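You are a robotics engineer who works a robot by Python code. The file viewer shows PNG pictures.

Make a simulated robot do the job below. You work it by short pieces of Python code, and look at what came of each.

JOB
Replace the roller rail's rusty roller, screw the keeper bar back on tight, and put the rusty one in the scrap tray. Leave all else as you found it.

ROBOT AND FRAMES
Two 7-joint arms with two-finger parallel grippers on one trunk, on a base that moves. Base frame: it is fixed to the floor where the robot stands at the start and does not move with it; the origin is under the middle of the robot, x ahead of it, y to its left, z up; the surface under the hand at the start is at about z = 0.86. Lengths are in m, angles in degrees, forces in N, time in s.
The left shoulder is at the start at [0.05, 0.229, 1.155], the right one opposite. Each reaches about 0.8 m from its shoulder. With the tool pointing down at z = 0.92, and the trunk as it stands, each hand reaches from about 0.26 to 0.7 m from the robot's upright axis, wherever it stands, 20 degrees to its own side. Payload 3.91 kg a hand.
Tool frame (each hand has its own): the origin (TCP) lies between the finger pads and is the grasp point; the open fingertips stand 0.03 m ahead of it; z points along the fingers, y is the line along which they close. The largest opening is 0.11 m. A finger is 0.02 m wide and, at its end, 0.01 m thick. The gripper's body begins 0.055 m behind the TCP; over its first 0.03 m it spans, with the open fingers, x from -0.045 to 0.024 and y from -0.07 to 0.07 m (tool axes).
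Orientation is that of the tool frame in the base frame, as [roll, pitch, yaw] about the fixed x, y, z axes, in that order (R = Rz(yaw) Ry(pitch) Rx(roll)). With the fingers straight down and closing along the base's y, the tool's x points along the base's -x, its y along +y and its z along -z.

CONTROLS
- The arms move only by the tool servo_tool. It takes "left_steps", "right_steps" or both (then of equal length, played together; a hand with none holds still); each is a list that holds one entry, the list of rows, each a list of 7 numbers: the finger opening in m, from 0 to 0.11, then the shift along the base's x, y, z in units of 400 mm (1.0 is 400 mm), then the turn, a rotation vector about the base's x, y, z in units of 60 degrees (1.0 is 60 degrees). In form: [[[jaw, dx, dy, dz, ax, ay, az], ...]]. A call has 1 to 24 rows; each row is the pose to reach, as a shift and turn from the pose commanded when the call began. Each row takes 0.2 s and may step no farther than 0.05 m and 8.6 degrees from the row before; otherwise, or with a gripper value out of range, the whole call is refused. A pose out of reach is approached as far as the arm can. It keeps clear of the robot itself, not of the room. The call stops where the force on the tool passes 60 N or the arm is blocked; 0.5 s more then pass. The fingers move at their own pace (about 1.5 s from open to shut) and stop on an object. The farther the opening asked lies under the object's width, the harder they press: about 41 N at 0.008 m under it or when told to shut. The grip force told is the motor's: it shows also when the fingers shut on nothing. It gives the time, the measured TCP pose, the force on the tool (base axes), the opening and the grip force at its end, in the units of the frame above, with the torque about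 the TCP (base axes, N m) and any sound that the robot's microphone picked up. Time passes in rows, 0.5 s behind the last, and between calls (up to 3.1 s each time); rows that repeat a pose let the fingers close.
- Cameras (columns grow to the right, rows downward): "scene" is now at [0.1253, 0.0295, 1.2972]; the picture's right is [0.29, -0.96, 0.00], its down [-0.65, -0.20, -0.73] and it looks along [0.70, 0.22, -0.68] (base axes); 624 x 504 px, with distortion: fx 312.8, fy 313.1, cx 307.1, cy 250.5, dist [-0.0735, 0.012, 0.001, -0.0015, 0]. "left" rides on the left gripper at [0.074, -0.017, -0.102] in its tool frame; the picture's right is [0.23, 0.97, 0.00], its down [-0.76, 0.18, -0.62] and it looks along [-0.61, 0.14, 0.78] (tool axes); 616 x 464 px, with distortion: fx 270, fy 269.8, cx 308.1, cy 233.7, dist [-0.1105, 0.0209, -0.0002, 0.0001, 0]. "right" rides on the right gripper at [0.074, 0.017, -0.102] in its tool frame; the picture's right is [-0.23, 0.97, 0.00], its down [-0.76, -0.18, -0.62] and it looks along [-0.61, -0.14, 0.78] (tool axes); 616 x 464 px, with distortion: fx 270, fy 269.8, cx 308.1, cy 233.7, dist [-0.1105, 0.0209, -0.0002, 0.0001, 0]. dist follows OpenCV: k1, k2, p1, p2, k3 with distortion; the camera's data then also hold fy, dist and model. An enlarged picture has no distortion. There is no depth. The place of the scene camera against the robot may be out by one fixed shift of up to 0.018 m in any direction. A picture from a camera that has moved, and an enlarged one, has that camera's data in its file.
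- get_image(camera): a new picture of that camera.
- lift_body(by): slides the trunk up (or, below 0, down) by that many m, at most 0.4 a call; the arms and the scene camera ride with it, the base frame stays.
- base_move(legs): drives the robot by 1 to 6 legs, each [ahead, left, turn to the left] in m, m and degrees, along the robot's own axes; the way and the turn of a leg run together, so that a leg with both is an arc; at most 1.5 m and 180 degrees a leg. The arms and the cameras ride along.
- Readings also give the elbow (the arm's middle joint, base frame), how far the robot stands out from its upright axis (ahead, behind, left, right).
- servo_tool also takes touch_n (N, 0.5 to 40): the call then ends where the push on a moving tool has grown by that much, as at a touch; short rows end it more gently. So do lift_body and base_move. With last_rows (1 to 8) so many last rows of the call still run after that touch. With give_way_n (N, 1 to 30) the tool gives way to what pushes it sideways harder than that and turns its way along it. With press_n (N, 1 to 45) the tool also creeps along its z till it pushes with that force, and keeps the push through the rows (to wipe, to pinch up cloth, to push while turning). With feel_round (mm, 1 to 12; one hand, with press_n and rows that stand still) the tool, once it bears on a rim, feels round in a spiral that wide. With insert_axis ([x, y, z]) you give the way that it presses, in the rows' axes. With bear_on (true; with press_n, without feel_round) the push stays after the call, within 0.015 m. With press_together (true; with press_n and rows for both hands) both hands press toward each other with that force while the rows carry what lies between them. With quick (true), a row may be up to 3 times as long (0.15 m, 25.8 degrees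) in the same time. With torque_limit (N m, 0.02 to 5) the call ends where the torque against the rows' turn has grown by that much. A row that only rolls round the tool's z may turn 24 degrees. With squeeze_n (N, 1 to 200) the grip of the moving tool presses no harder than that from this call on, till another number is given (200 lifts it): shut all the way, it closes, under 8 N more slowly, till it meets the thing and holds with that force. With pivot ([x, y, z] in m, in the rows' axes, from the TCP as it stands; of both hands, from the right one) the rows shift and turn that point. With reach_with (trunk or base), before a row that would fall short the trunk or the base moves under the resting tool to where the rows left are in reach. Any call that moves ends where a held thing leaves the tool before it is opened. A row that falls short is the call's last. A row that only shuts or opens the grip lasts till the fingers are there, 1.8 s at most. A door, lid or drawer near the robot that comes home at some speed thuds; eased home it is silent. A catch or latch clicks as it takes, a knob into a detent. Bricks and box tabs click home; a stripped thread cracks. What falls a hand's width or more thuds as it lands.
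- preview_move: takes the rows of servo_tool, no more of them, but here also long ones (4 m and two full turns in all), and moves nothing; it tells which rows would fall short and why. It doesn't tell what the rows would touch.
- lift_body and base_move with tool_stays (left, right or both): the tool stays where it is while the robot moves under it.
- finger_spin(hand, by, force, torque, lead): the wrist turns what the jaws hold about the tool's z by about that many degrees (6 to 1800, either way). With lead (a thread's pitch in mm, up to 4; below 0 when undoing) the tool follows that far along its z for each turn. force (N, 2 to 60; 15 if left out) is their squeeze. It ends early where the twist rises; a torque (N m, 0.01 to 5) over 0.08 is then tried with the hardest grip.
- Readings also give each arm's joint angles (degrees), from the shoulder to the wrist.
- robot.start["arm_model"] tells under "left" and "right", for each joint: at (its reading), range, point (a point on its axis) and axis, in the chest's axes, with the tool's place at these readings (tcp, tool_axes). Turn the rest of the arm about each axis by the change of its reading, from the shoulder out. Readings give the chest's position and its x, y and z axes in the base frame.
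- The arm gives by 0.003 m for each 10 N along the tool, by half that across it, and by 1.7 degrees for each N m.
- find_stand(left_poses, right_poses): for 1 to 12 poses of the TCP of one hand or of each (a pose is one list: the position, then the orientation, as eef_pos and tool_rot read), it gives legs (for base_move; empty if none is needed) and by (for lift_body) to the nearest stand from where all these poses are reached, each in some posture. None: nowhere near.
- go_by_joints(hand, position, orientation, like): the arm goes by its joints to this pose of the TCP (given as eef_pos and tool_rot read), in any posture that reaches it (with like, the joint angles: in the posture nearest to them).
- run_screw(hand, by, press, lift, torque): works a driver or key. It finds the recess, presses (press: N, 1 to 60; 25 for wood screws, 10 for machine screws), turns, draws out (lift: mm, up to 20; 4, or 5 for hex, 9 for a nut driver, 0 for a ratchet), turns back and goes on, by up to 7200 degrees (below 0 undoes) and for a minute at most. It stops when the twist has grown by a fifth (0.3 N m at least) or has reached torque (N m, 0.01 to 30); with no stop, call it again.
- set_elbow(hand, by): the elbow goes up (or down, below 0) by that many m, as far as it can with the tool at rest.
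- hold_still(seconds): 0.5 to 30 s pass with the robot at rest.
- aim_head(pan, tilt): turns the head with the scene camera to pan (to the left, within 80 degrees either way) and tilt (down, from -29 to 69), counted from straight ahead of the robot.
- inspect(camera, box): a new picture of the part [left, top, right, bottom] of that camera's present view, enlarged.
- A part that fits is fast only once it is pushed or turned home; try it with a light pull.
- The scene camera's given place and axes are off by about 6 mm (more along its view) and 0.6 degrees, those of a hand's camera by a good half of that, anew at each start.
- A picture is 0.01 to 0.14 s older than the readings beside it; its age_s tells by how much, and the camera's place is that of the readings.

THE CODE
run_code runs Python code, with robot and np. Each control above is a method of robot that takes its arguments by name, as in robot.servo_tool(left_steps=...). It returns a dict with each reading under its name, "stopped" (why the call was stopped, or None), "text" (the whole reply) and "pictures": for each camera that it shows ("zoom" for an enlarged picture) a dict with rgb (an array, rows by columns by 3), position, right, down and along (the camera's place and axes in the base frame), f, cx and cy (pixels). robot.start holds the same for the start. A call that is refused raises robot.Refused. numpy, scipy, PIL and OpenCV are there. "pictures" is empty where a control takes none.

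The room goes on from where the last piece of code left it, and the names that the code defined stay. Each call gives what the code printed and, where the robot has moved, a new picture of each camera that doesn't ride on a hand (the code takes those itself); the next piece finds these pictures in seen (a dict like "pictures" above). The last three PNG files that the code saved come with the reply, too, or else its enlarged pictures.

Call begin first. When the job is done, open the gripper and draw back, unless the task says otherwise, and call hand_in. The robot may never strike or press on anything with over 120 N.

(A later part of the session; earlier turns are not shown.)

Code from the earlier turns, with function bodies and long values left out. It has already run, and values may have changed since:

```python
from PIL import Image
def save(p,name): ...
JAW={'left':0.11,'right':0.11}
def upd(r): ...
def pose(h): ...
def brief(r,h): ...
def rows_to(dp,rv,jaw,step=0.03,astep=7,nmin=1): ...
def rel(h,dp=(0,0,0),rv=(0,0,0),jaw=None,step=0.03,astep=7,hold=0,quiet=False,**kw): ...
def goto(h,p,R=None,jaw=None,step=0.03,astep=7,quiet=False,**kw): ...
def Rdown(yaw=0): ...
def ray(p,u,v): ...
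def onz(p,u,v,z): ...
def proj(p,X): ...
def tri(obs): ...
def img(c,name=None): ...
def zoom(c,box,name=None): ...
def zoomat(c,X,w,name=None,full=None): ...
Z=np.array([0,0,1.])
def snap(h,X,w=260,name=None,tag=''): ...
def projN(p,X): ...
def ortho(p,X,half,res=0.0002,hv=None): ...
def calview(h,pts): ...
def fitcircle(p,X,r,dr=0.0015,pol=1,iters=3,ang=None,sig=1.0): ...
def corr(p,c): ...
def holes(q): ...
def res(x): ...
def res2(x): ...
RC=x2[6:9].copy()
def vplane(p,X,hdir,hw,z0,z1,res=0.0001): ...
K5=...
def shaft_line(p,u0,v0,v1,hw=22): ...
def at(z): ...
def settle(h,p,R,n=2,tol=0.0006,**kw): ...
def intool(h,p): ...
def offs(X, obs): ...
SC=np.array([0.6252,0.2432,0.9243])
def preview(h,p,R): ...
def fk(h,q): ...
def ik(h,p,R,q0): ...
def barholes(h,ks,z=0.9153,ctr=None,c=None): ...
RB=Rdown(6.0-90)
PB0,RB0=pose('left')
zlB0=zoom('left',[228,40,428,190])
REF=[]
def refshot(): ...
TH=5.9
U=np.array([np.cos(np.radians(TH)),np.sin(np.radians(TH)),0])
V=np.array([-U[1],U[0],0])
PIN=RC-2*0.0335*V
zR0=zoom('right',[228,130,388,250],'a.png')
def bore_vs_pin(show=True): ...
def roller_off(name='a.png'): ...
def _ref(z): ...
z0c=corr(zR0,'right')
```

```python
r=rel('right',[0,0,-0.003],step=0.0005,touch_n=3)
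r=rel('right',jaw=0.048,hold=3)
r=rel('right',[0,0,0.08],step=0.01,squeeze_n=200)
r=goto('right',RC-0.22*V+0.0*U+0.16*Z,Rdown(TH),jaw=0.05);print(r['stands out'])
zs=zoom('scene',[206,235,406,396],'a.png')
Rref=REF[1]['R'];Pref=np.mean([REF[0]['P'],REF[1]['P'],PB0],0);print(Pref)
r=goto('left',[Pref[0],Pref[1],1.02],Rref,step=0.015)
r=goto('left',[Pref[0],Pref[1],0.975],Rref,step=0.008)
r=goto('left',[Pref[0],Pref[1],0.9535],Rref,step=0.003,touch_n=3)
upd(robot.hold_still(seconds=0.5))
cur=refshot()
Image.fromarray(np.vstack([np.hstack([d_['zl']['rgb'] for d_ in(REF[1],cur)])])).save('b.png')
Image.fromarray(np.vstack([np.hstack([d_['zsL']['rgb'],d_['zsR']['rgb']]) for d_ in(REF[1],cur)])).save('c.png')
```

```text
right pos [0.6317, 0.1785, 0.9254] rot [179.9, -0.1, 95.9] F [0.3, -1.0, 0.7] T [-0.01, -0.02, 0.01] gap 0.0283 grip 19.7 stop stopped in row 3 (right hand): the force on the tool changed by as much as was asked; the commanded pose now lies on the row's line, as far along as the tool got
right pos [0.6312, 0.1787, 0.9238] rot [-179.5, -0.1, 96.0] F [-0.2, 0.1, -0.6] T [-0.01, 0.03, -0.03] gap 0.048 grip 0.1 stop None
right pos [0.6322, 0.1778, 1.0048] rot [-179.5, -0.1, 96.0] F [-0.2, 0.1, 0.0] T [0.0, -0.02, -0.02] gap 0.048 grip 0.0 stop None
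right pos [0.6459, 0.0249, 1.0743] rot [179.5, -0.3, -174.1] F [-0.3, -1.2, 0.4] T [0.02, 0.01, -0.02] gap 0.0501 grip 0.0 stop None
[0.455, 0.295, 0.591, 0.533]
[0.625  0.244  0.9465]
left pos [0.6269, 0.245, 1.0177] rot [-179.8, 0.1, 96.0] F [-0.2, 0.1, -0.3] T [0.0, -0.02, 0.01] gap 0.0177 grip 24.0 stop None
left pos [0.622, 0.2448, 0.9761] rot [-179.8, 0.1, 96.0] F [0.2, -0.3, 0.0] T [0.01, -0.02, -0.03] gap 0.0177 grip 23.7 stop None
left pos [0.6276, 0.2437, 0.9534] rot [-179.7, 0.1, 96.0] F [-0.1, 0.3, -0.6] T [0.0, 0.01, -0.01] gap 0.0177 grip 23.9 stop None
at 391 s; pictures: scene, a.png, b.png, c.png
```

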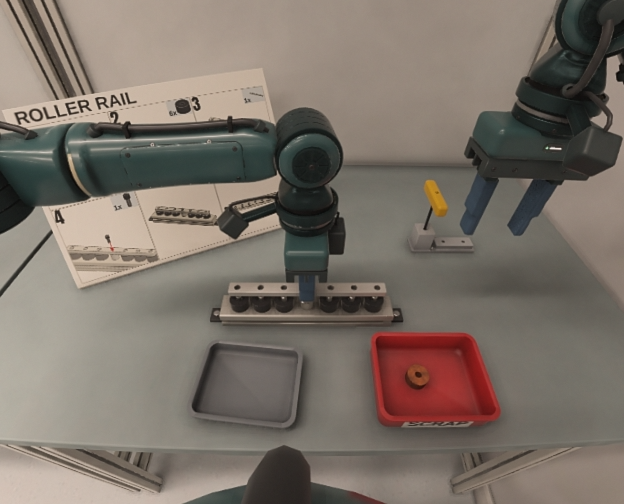

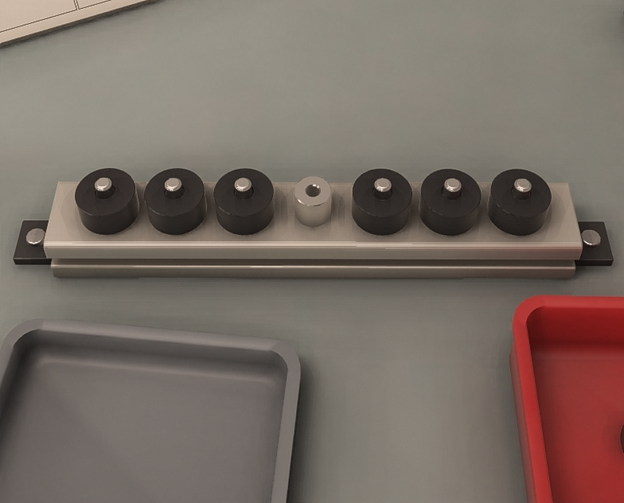

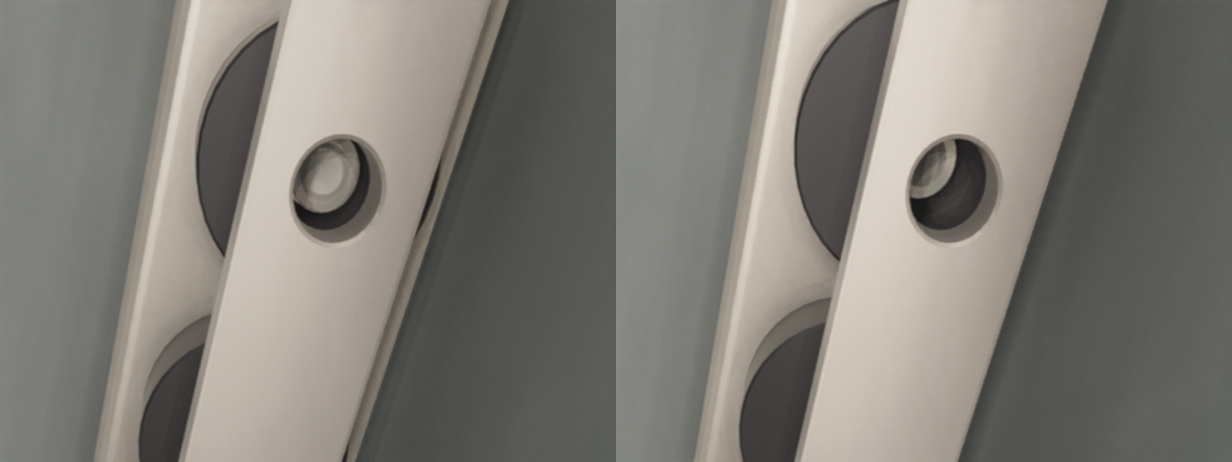

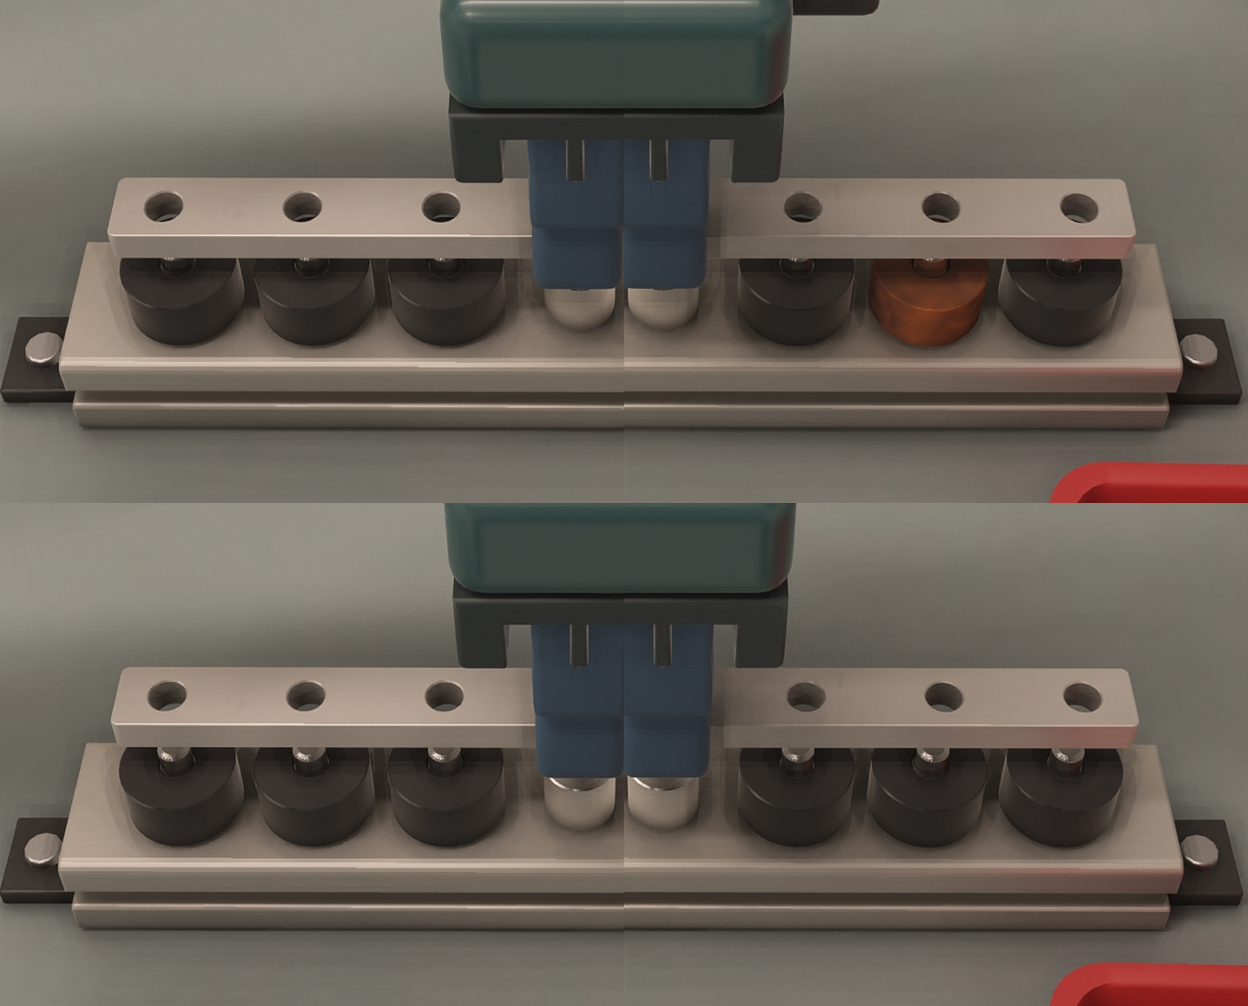

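```python
r=rel('left',-0.0018*U+0.0009*V-0.0035*Z,step=0.001,hold=2,touch_n=3)
cur=refshot()
Image.fromarray(np.vstack([np.hstack([d_['zl']['rgb'] for d_ in(REF[0],cur)])])).save('b.png')
Image.fromarray(np.vstack([np.hstack([d_['zsL']['rgb'],d_['zsR']['rgb']])[120:380] for d_ in(REF[0],cur)])).save('c.png')
```

```text
left pos [0.6264, 0.2429, 0.9495] rot [-179.8, 0.1, 96.0] F [0.3, -0.8, -0.8] T [-0.03, 0.0, -0.02] gap 0.0177 grip 24.6 stop None
at 392 s; pictures: scene, b.png, c.png
```

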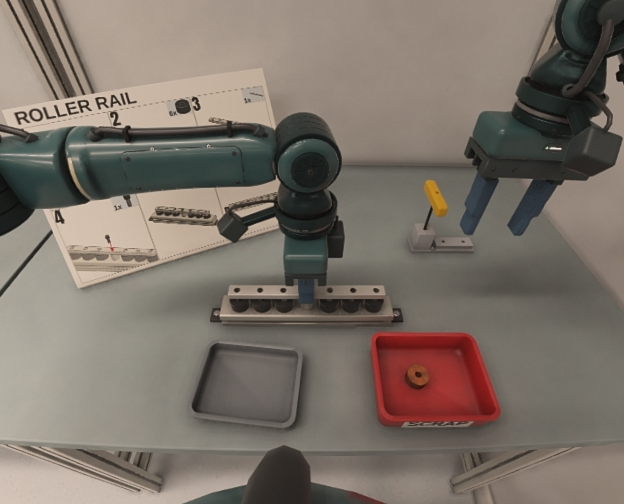

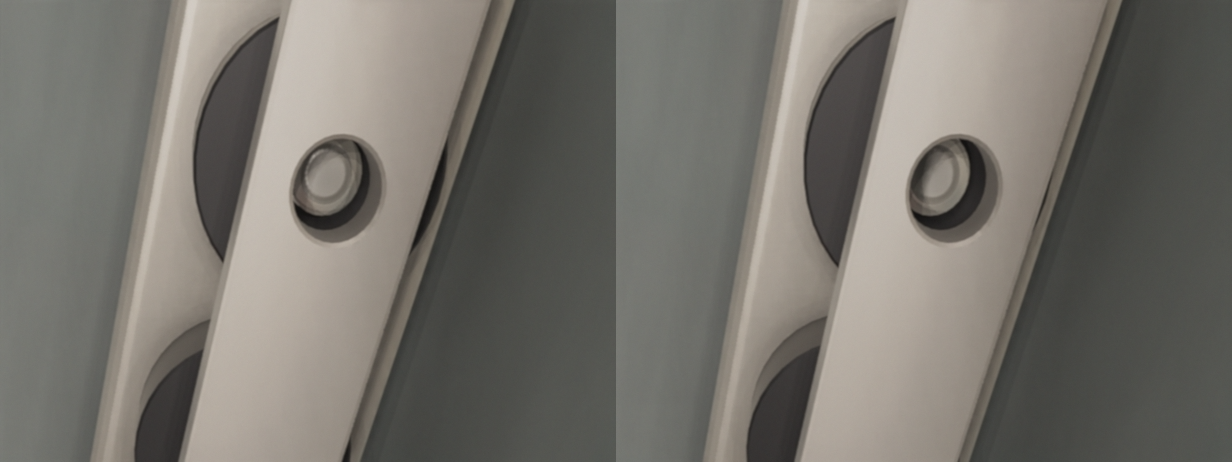

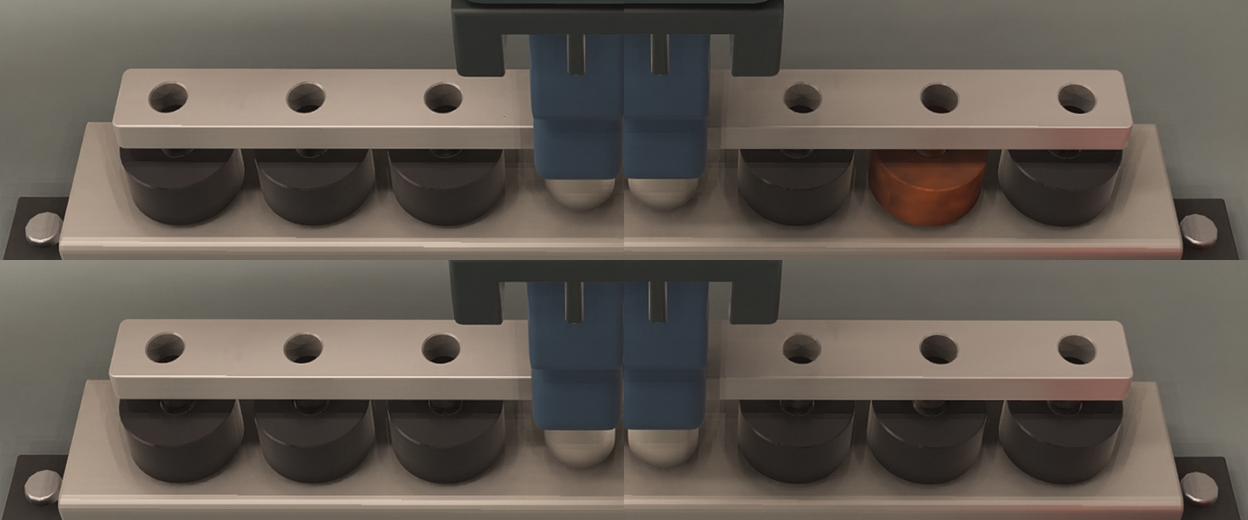

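```python
r=rel('left',-0.0003*U-0.013*Z,step=0.0007,touch_n=6)
cur=refshot()
zl=zoom('left',[228,40,428,190]);zl2=zoom('left',[228,110,388,230],'a.png')
Image.fromarray(np.hstack([zlB0['rgb'],zl['rgb']])).save('b.png')
Image.fromarray(np.vstack([np.hstack([d_['zsL']['rgb'],d_['zsR']['rgb']])[120:380] for d_ in(cur,)])).save('c.png')
```

```text
left pos [0.6255, 0.2434, 0.9394] rot [-179.8, 0.1, 96.0] F [-0.7, -0.5, -0.5] T [0.0, -0.01, 0.01] gap 0.0177 grip 24.0 stop stopped in row 19 (left hand): the force on the tool changed by as much as was asked; the commanded pose now lies on the row's line, as far along as the tool got
at 397 s; pictures: scene, a.png, b.png, c.png
```

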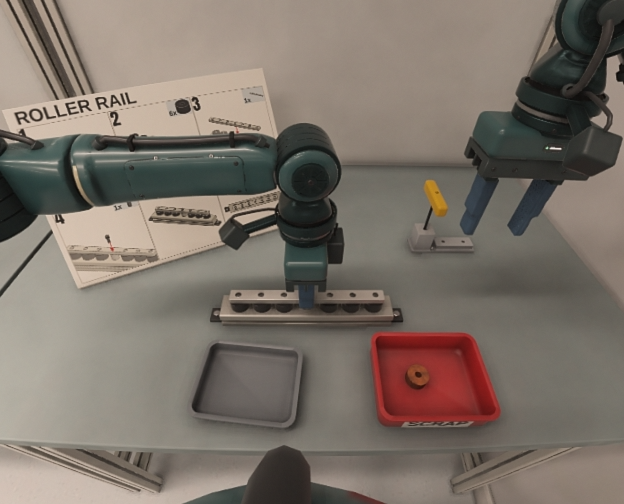

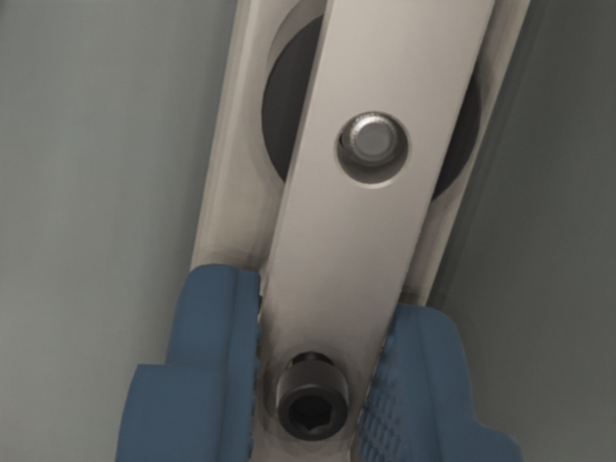

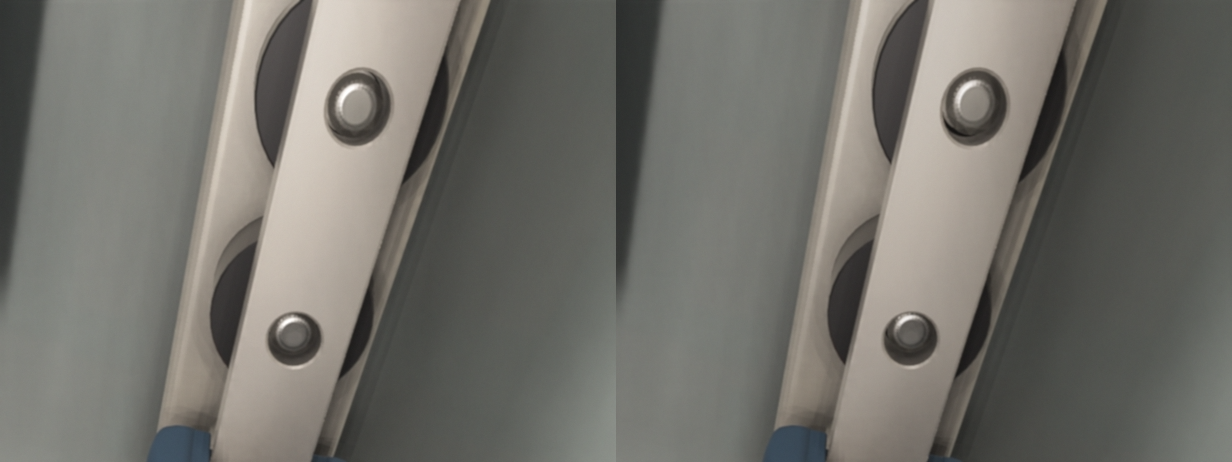

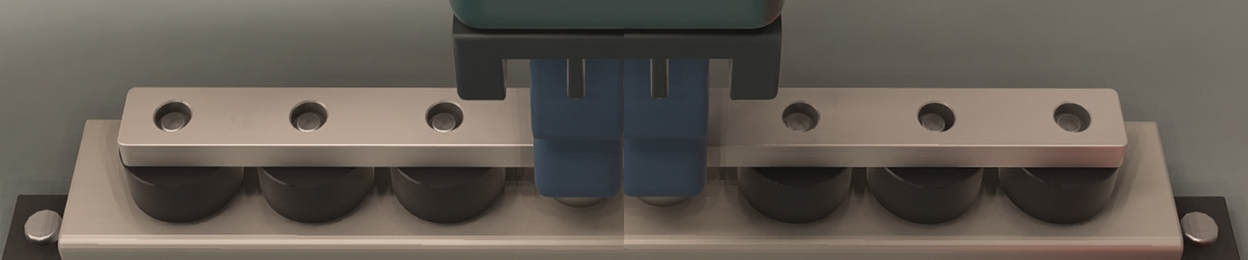

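```python
r=rel('left',jaw=0.035,hold=3)
r=rel('left',[0,0,0.08],step=0.01,squeeze_n=200)
r=goto('left',[0.52,0.57,1.07],RB)
zs=zoomat('scene',RC+[-0.012,0.007,0.0],80,'a.png')
RS=Rdown(TH-90)
r=goto('right',[SC[0],SC[1],1.0],RS,jaw=0.025)
r=goto('right',[SC[0],SC[1],0.960],RS,step=0.005,touch_n=4)
upd(robot.hold_still(seconds=0.5))
zh=zoom('right',[246,130,368,222],'b.png')
```

```text
left pos [0.6255, 0.2435, 0.9394] rot [-179.8, 0.1, 96.0] F [-0.1, -0.7, 0.0] T [0.0, 0.0, -0.01] gap 0.0348 grip 0.0 stop None
left pos [0.6232, 0.2444, 1.0169] rot [-179.8, 0.1, 96.0] F [-0.2, 0.1, 0.5] T [0.02, -0.01, -0.01] gap 0.0348 grip 0.1 stop None
left pos [0.522, 0.5686, 1.072] rot [-179.8, 0.2, 95.9] F [0.3, -0.1, -0.3] T [0.0, 0.01, -0.01] gap 0.0348 grip 0.0 stop None
right pos [0.626, 0.2436, 0.9995] rot [-179.8, 0.3, 96.1] F [0.1, -0.1, 1.0] T [0.03, 0.0, 0.02] gap 0.0253 grip 0.0 stop None
right pos [0.6244, 0.2415, 0.9598] rot [179.8, -0.3, 95.8] F [0.0, 0.0, 0.3] T [0.0, 0.0, 0.02] gap 0.0253 grip 0.0 stop None
at 408 s; pictures: scene, a.png, b.png
```

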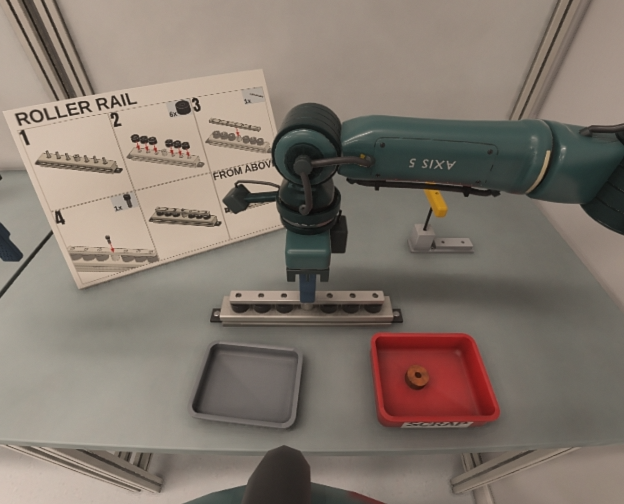

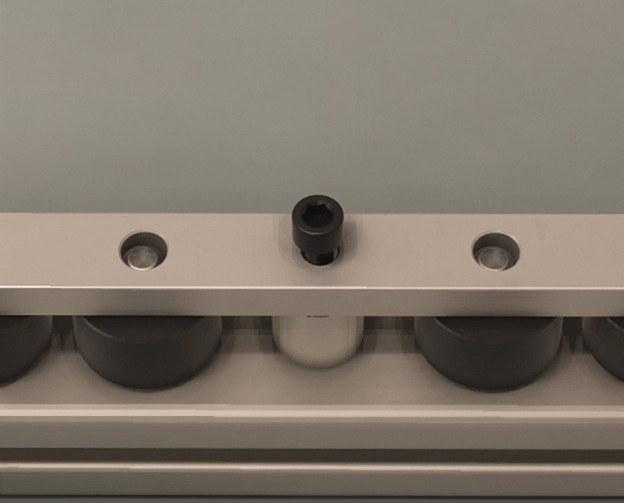

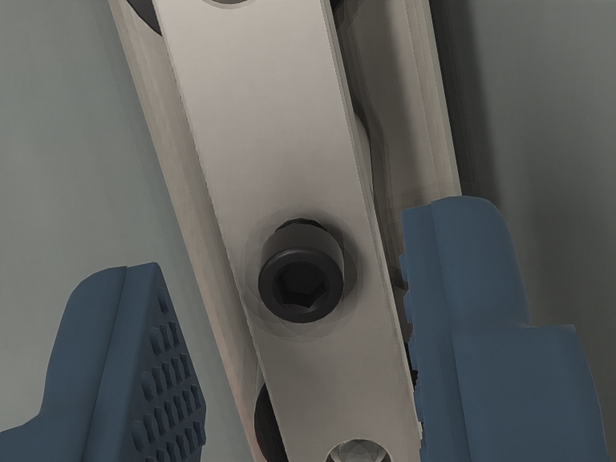

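```python
def toolpic(box):
    p=corr(zoom('right',box),'right');return intool('right',p),p
zt,_=toolpic([228,130,388,250]);print(zt['position']);yb=onz(zt,296,291,0.0183);print('roller in tool',yb)
def head_off(ztop,name='b.png',px=None):
    P,R=pose('right');zt,zc=toolpic([246,130,368,222]);save(zc,name)
    X=onz(zc,*px,ztop);t=R.inv().apply(X-P);print('head in tool',t);return t
t=head_off(0.9255,px=(300.5,286))
P,R=pose('right')
dd=R.apply([t[0]-0.0003,t[1]-yb[1],0])
print(dd)
r=rel('right',[dd[0],dd[1],0.9505-P[2]],(RS*R.inv()).as_rotvec(degrees=True)*0.7,step=0.002,touch_n=3,hold=2)
zh=zoom('right',[246,130,368,222],'b.png')
zs=zoomat('scene',RC+[-0.012,0.007,0.0],80,'a.png')
```

```text
[ 0.0721  0.0201 -0.1   ]
roller in tool [-0.001   0.0013  0.0183]
head in tool [0.0009 0.002  0.0344]
[0.0006 0.0007 0.    ]
right pos [0.625, 0.2442, 0.9529] rot [179.9, 0.0, 95.7] F [1.0, 0.0, 0.5] T [-0.02, -0.03, 0.0] gap 0.0253 grip 0.1 stop None
at 410 s; pictures: scene, b.png, a.png
```

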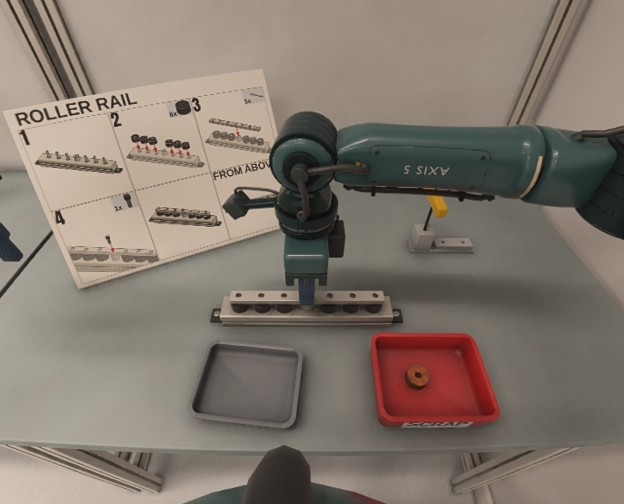

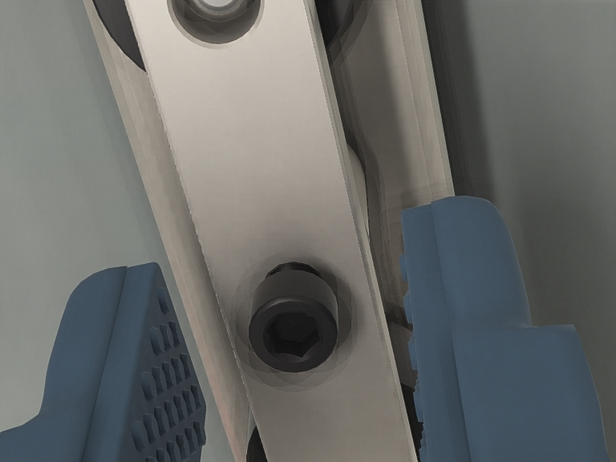

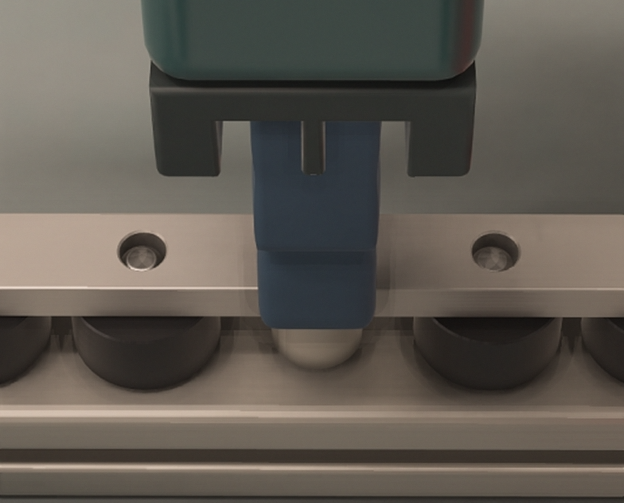

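```python
r=rel('right',[-0.0003,0,-0.0012],hold=2)
r=upd(robot.finger_spin(hand='right',by=720,lead=1.0))
print(r['text'][r['text'].find('stops so far'):]);brief(r,'right')
zs=zoomat('scene',RC+[-0.012,0.007,0.0],80,'a.png');zh=zoom('right',[246,130,368,222],'b.png')
```

```text
right pos [0.6254, 0.243, 0.9508] rot [179.8, 0.0, 95.7] F [0.9, -0.1, -0.5] T [0.02, 0.03, 0.03] gap 0.0253 grip 0.1 stop None
stops so far: 1
fingers rolled: 720.0
strokes: 6
right pos [0.6243, 0.2433, 0.9489] rot [179.1, -0.3, 94.8] F [-0.1, -0.1, 0.7] T [0.0, 0.0, 0.02] gap 0.0158 grip 0.1 stop None
at 454 s; pictures: scene, a.png, b.png
```

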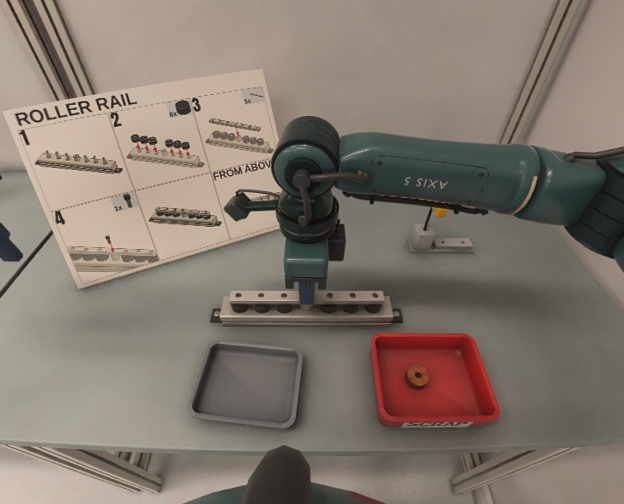

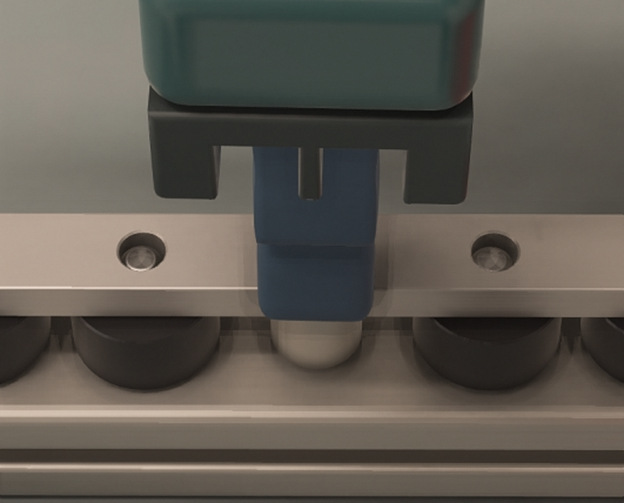

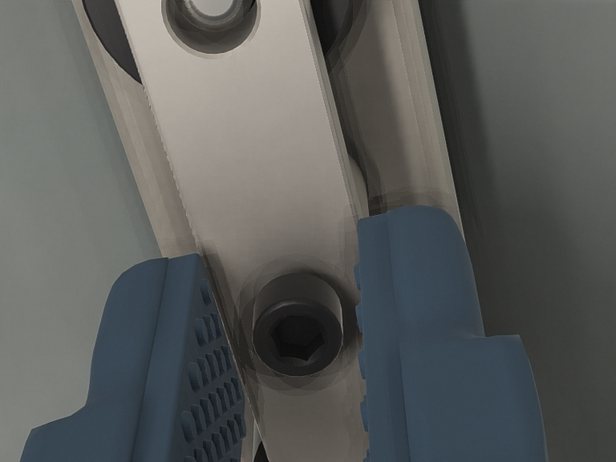

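```python
r=upd(robot.finger_spin(hand='right',by=960,lead=1.0))
print(r['text'][r['text'].find('stops so far'):]);brief(r,'right')
JAW['right']=0.025
r=rel('right',jaw=0.025,hold=1)
r=rel('right',[0,0,0.06],step=0.01)
zs=zoomat('scene',RC+[-0.012,0.007,0.0],80,'a.png');zh=zoomat('right',RC,100,'b.png')
```

```text
stops so far: 1
fingers rolled: 960.0
strokes: 9
right pos [0.624, 0.2436, 0.9482] rot [-179.8, -1.3, 34.4] F [0.1, 1.0, 0.0] T [-0.01, 0.03, 0.01] gap 0.0158 grip 0.1 stop None
right pos [0.624, 0.2436, 0.9482] rot [-179.8, -1.3, 34.4] F [0.3, -0.2, 0.6] T [0.01, 0.01, -0.03] gap 0.0249 grip 0.1 stop None
right pos [0.6243, 0.2426, 1.0055] rot [-179.8, -1.3, 34.4] F [-0.8, -0.2, 0.4] T [-0.04, 0.01, -0.03] gap 0.0249 grip 0.0 stop None
at 519 s; pictures: scene, a.png, b.png
```

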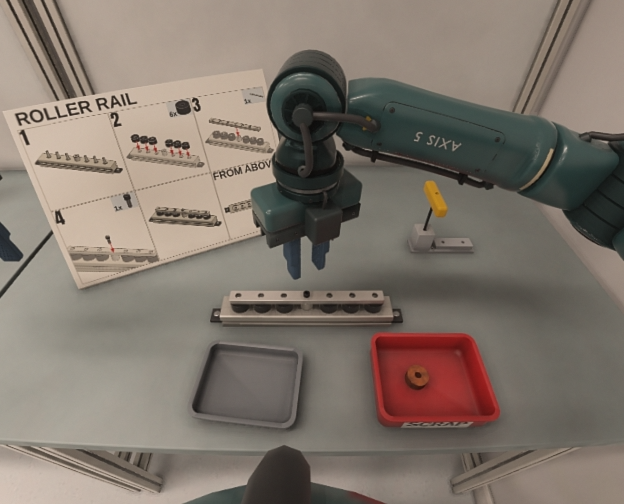

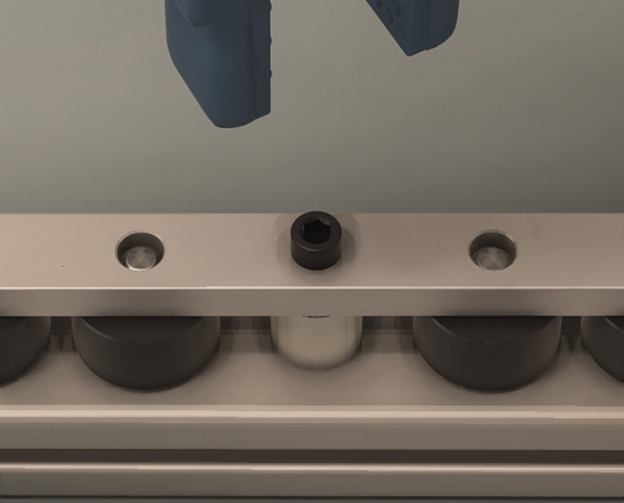

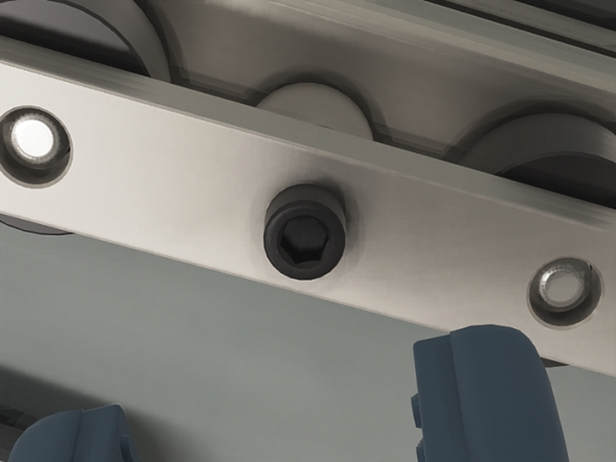

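```python
r=goto('right',[0.68,0.17,1.06],Rdown(TH-90),jaw=0.11)
kv2=[]
for yaw in (-90,-35):
    Rr=Rdown(6.06+yaw); back=Rr.apply([1,0,0])
    r=goto('right',np.array([0.805,0.042,1.04])+0.065*back,Rr)
    if r['stopped']:break
    upd(robot.hold_still(seconds=0.5))
    kv2.append(snap('right',[0.805,0.042,0.95],150))
Image.fromarray(np.hstack([k['z']['rgb'] for k in kv2])).save('a.png')
```

```text
right pos [0.6787, 0.1707, 1.0604] rot [180.0, 0.1, 95.6] F [-0.4, -0.2, 0.0] T [0.02, 0.01, 0.0] gap 0.1098 grip 0.0 stop None
right pos [0.7985, 0.1061, 1.041] rot [-179.7, 0.0, 96.2] F [-0.1, 0.9, -0.3] T [0.0, 0.03, 0.03] gap 0.1098 grip 0.0 stop None
right pos [0.749, 0.075, 1.0395] rot [179.9, 0.1, 150.9] F [1.0, -0.3, 0.5] T [-0.01, 0.0, 0.02] gap 0.1098 grip 0.0 stop None
at 526 s; pictures: scene, a.png
```

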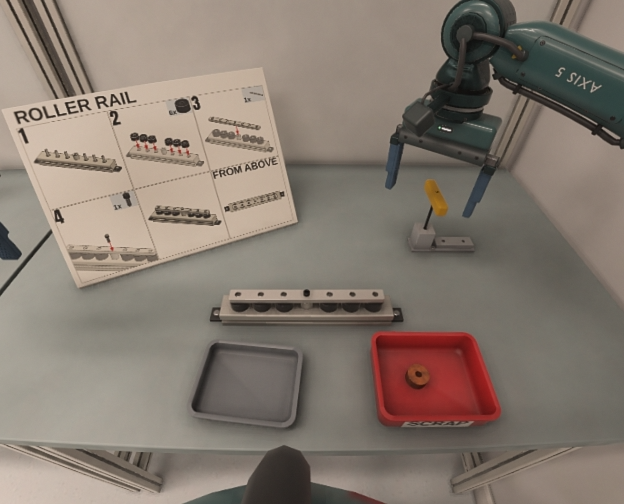

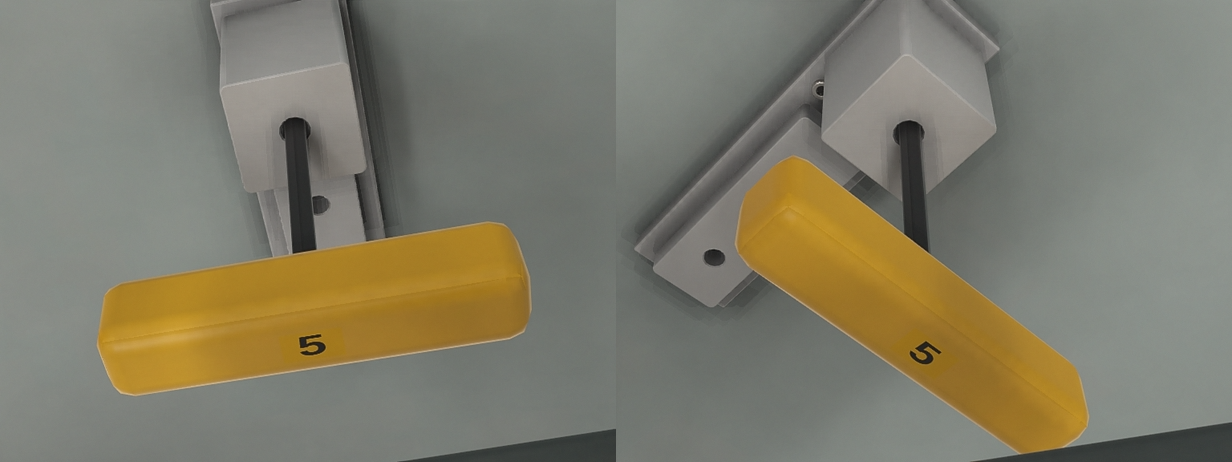

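```python
k2=[corr(k['z'],'right') for k in kv2]
K5b,e=tri([(k2[0],312,345),(k2[1],925-616,353)]);print(K5b,e)
print('hole',tri([(k2[0],295,130),(k2[1],908.5-616,133)]))
pl1=shaft_line(k2[0],300,145,195);pl2=shaft_line(k2[1],914-616,150,225)
dk=np.cross(pl1[1],pl2[1]);dk/=dk[2];print('dir',dk,'lean U,V deg',np.degrees(dk@U),np.degrees(dk@V))
print(at(0.91),at(0.95),at(0.987))
print('old',K5, 'mark at z .985',onz(k2[0],312,345,0.985),onz(k2[1],925-616,353,0.985))
```

```text
[0.8058 0.0425 0.9879] [0.0003, 0.0003]
hole (array([0.8059, 0.0418, 0.9069]), [0.0003, 0.0003])
[295.143    0.0899] 21.199771740382303
[294.1984   0.0637] 21.66029466651275
dir [ 0.0052 -0.0032  1.    ] lean U,V deg 0.2791213911453993 -0.21304906535473012
[0.8055 0.0421 0.91  ] [0.8057 0.042  0.95  ] [0.8059 0.0419 0.987 ]
old [0.8044 0.0404 0.9856] mark at z .985 [0.8056 0.0404 0.985 ] [0.8081 0.0406 0.985 ]
at 526 s; pictures: none, as the robot has not moved
```

```python
RK=Rdown(5.1);PK=np.array([0.8066,0.0410,0.974])
r=goto('right',PK+[0,0,0.07],RK,jaw=0.05)
r=rel('right',hold=3,quiet=True)
r=goto('right',PK,RK,step=0.01,touch_n=6)
upd(robot.hold_still(seconds=0.5))
zoom('right',[200,130,420,295],'b.png');
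```

```text
right pos [0.8072, 0.0407, 1.0441] rot [179.8, -0.5, -174.7] F [-0.4, -0.1, 0.2] T [0.0, -0.01, 0.01] gap 0.0503 grip 0.0 stop None
right pos [0.8057, 0.0406, 0.9753] rot [179.8, 0.1, -174.9] F [1.1, 0.2, 0.0] T [-0.02, -0.02, 0.03] gap 0.0503 grip 0.2 stop None
at 532 s; pictures: scene, b.png
```

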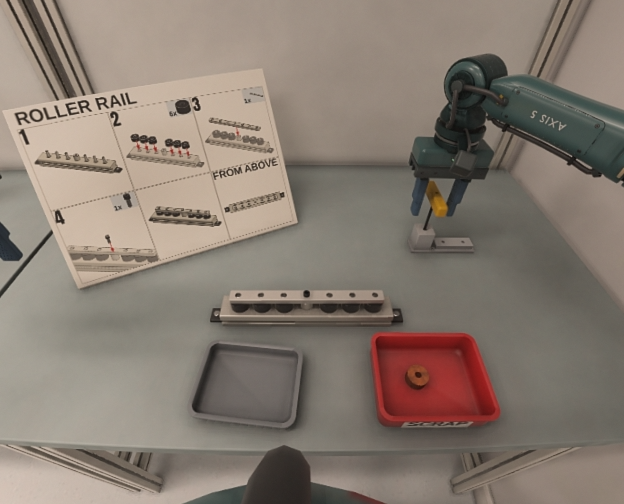

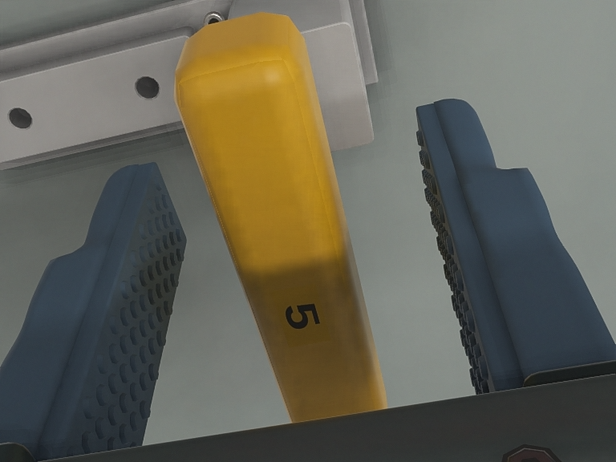

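```python
r=rel('right',0.0017*U+0.0005*V-0.0005*Z,hold=2)
zoom('right',[200,130,420,295],'a.png')
r=rel('right',jaw=0.0,hold=3,squeeze_n=200)
r=upd(robot.hold_still(seconds=0.6));brief(r,'right')
r=rel('right',[0,0,0.02],step=0.004,touch_n=12)
if not r['stopped']:
    r=rel('right',[0,0,0.08],step=0.008,touch_n=12)
zoom('right',[266,110,348,172],'b.png');
```

```text
right pos [0.8085, 0.0392, 0.9738] rot [179.8, 0.1, -174.9] F [0.0, -0.9, -0.1] T [-0.02, -0.03, 0.01] gap 0.0503 grip 0.0 stop None
right pos [0.8084, 0.0396, 0.9738] rot [179.7, 0.1, -174.9] F [-0.9, 1.2, 0.7] T [0.06, 0.04, 0.0] gap 0.0171 grip 41.8 stop None
right pos [0.8084, 0.0396, 0.9738] rot [179.7, 0.1, -174.9] F [-1.3, 1.0, 0.3] T [0.06, 0.03, 0.04] gap 0.0171 grip 41.1 stop None
right pos [0.8084, 0.04, 0.9917] rot [179.8, 0.1, -174.9] F [-0.1, 0.2, -0.1] T [-0.05, -0.02, -0.01] gap 0.0171 grip 41.0 stop None
right pos [0.8069, 0.0422, 1.0733] rot [179.8, 0.1, -174.9] F [1.2, -0.6, -0.9] T [-0.02, -0.03, 0.0] gap 0.0171 grip 40.8 stop None
at 540 s; pictures: scene, a.png, b.png
```

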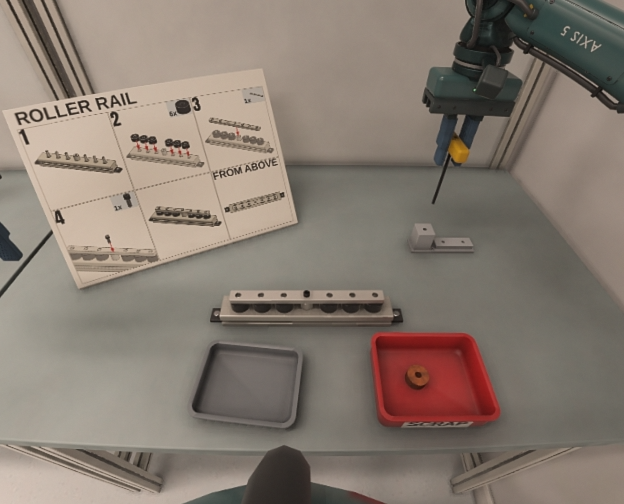

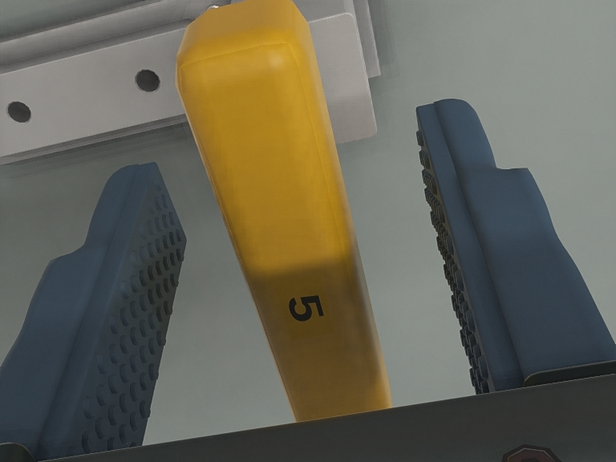

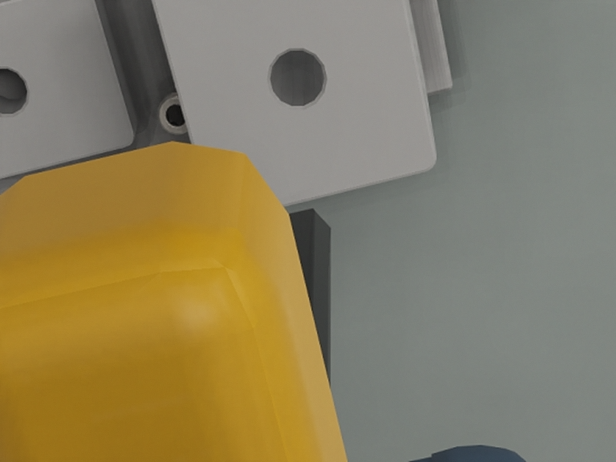

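```python
RS=Rdown(6.06-110)
r=goto('right',[0.6250,0.2437,1.065],RS,astep=8)
r=goto('right',[0.6250,0.2437,1.0375],RS,step=0.005,touch_n=4)
upd(robot.hold_still(seconds=0.5))
zs=zoomat('scene',RC+[-0.012,0.007,0.02],80,'a.png');zh=zoom('right',[266,110,348,172],'b.png')
```

```text
right pos [0.6238, 0.2422, 1.0634] rot [-179.9, 0.1, 76.2] F [0.4, -0.3, -0.7] T [0.01, -0.02, 0.01] gap 0.0171 grip 41.2 stop None
right pos [0.6264, 0.2436, 1.0391] rot [-179.9, 0.1, 76.3] F [0.9, 0.2, -0.9] T [-0.03, -0.01, 0.01] gap 0.0171 grip 40.9 stop None
at 546 s; pictures: scene, a.png, b.png
```

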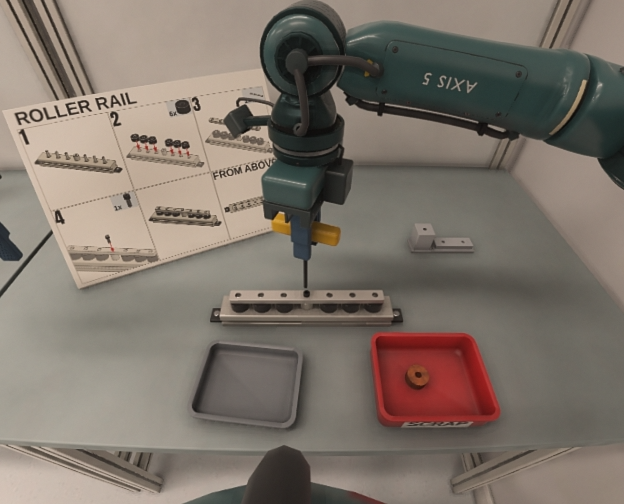

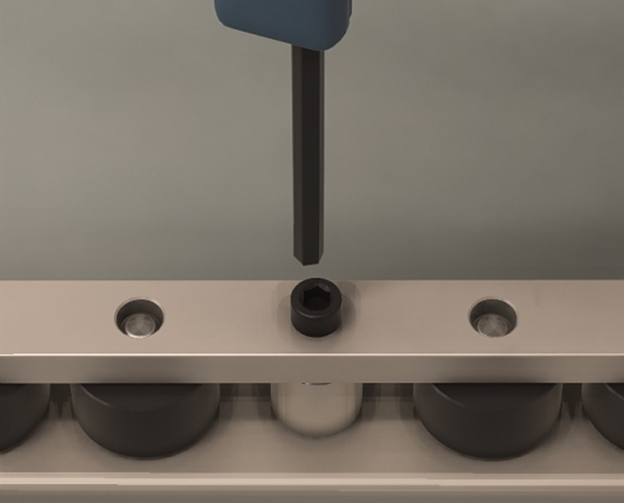

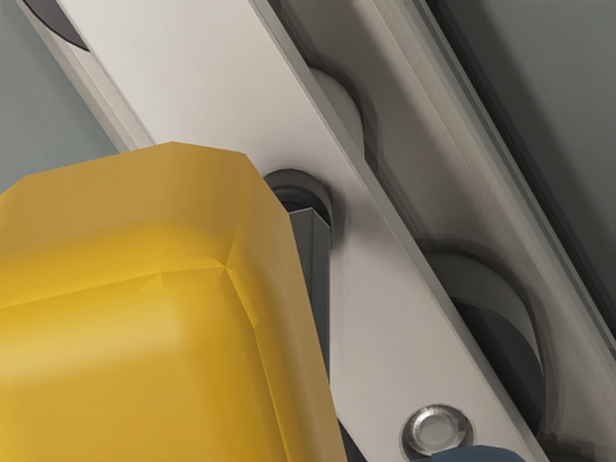

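```python
dd,e=offs(SC,[(zs,(308,258),(316,296)),(zh,(305,229),(295,213))]);print(dd,e)
r=rel('right',[dd[0]*0.8,dd[1]*0.8,dd[2]+0.0055],hold=2)
zs=zoomat('scene',RC+[-0.012,0.007,0.02],80,'a.png');zh=zoom('right',[266,110,348,172],'b.png')
```

```text
[-0.0017 -0.001  -0.0097] [-3.5873  1.2913  1.697   1.4288]
right pos [0.6266, 0.2443, 1.0346] rot [-179.9, 0.0, 76.3] F [-0.3, 0.1, -1.6] T [-0.01, 0.04, 0.01] gap 0.0171 grip 40.7 stop None
at 546 s; pictures: scene, a.png, b.png
```

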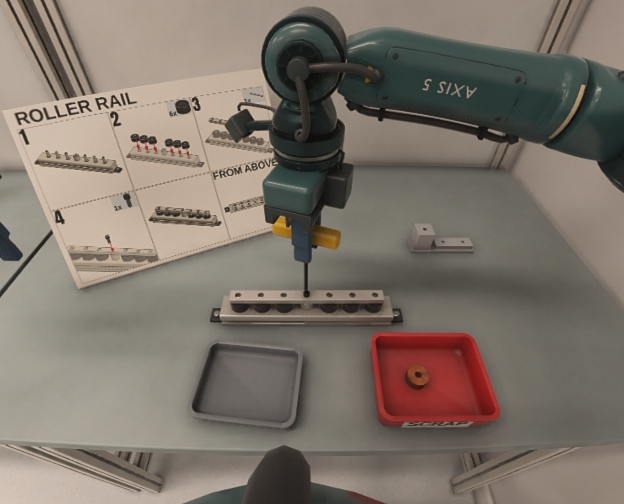

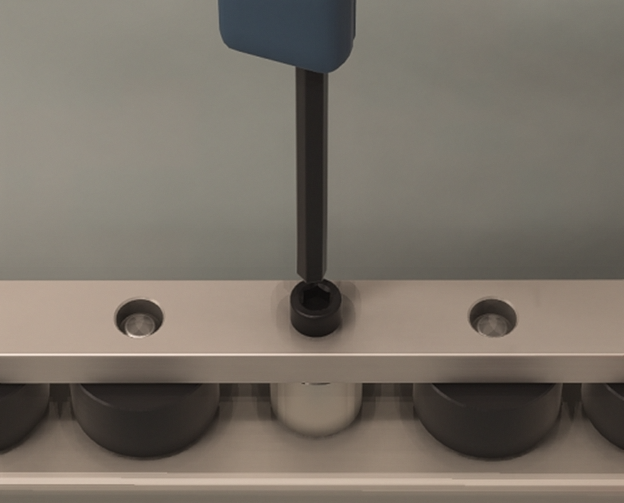

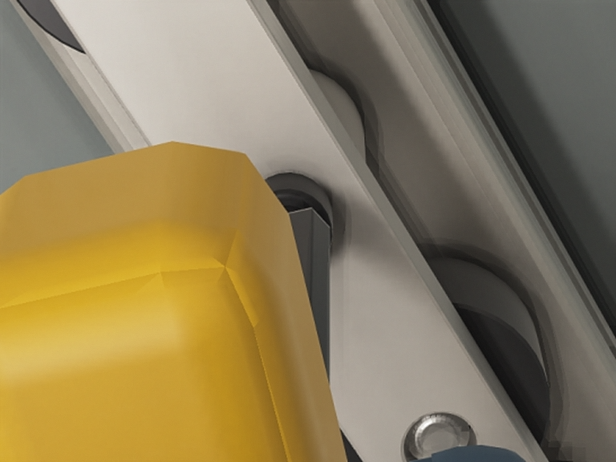

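```python
r=rel('right',[-0.0012,-0.0008,0.0],hold=2)
zh=zoom('right',[266,110,348,172],'c.png')
r=upd(robot.run_screw(hand='right',by=720,press=10,lift=5))
print(r['text'][r['text'].find('stops so far'):]);brief(r,'right');print(r['right_joint angles'])
zs=zoomat('scene',RC+[-0.012,0.007,0.02],80,'a.png');zh=zoom('right',[246,95,368,187],'b.png')
```

```text
right pos [0.6257, 0.2433, 1.0346] rot [-179.9, 0.0, 76.3] F [0.4, 0.0, -1.4] T [0.0, 0.0, 0.01] gap 0.0171 grip 40.9 stop None
stops so far: 1
turned: 159.0
stopped: the twist has grown
right pos [0.6245, 0.2421, 1.0263] rot [-179.0, 0.0, 10.7] F [0.6, -0.3, -0.2] T [0.02, -0.02, 0.02] gap 0.0171 grip 40.3 stop the twist has grown
[98.3, 18.0, -86.7, 98.9, -81.0, 93.4, 77.5]
at 607 s; pictures: scene, c.png, a.png, b.png
```

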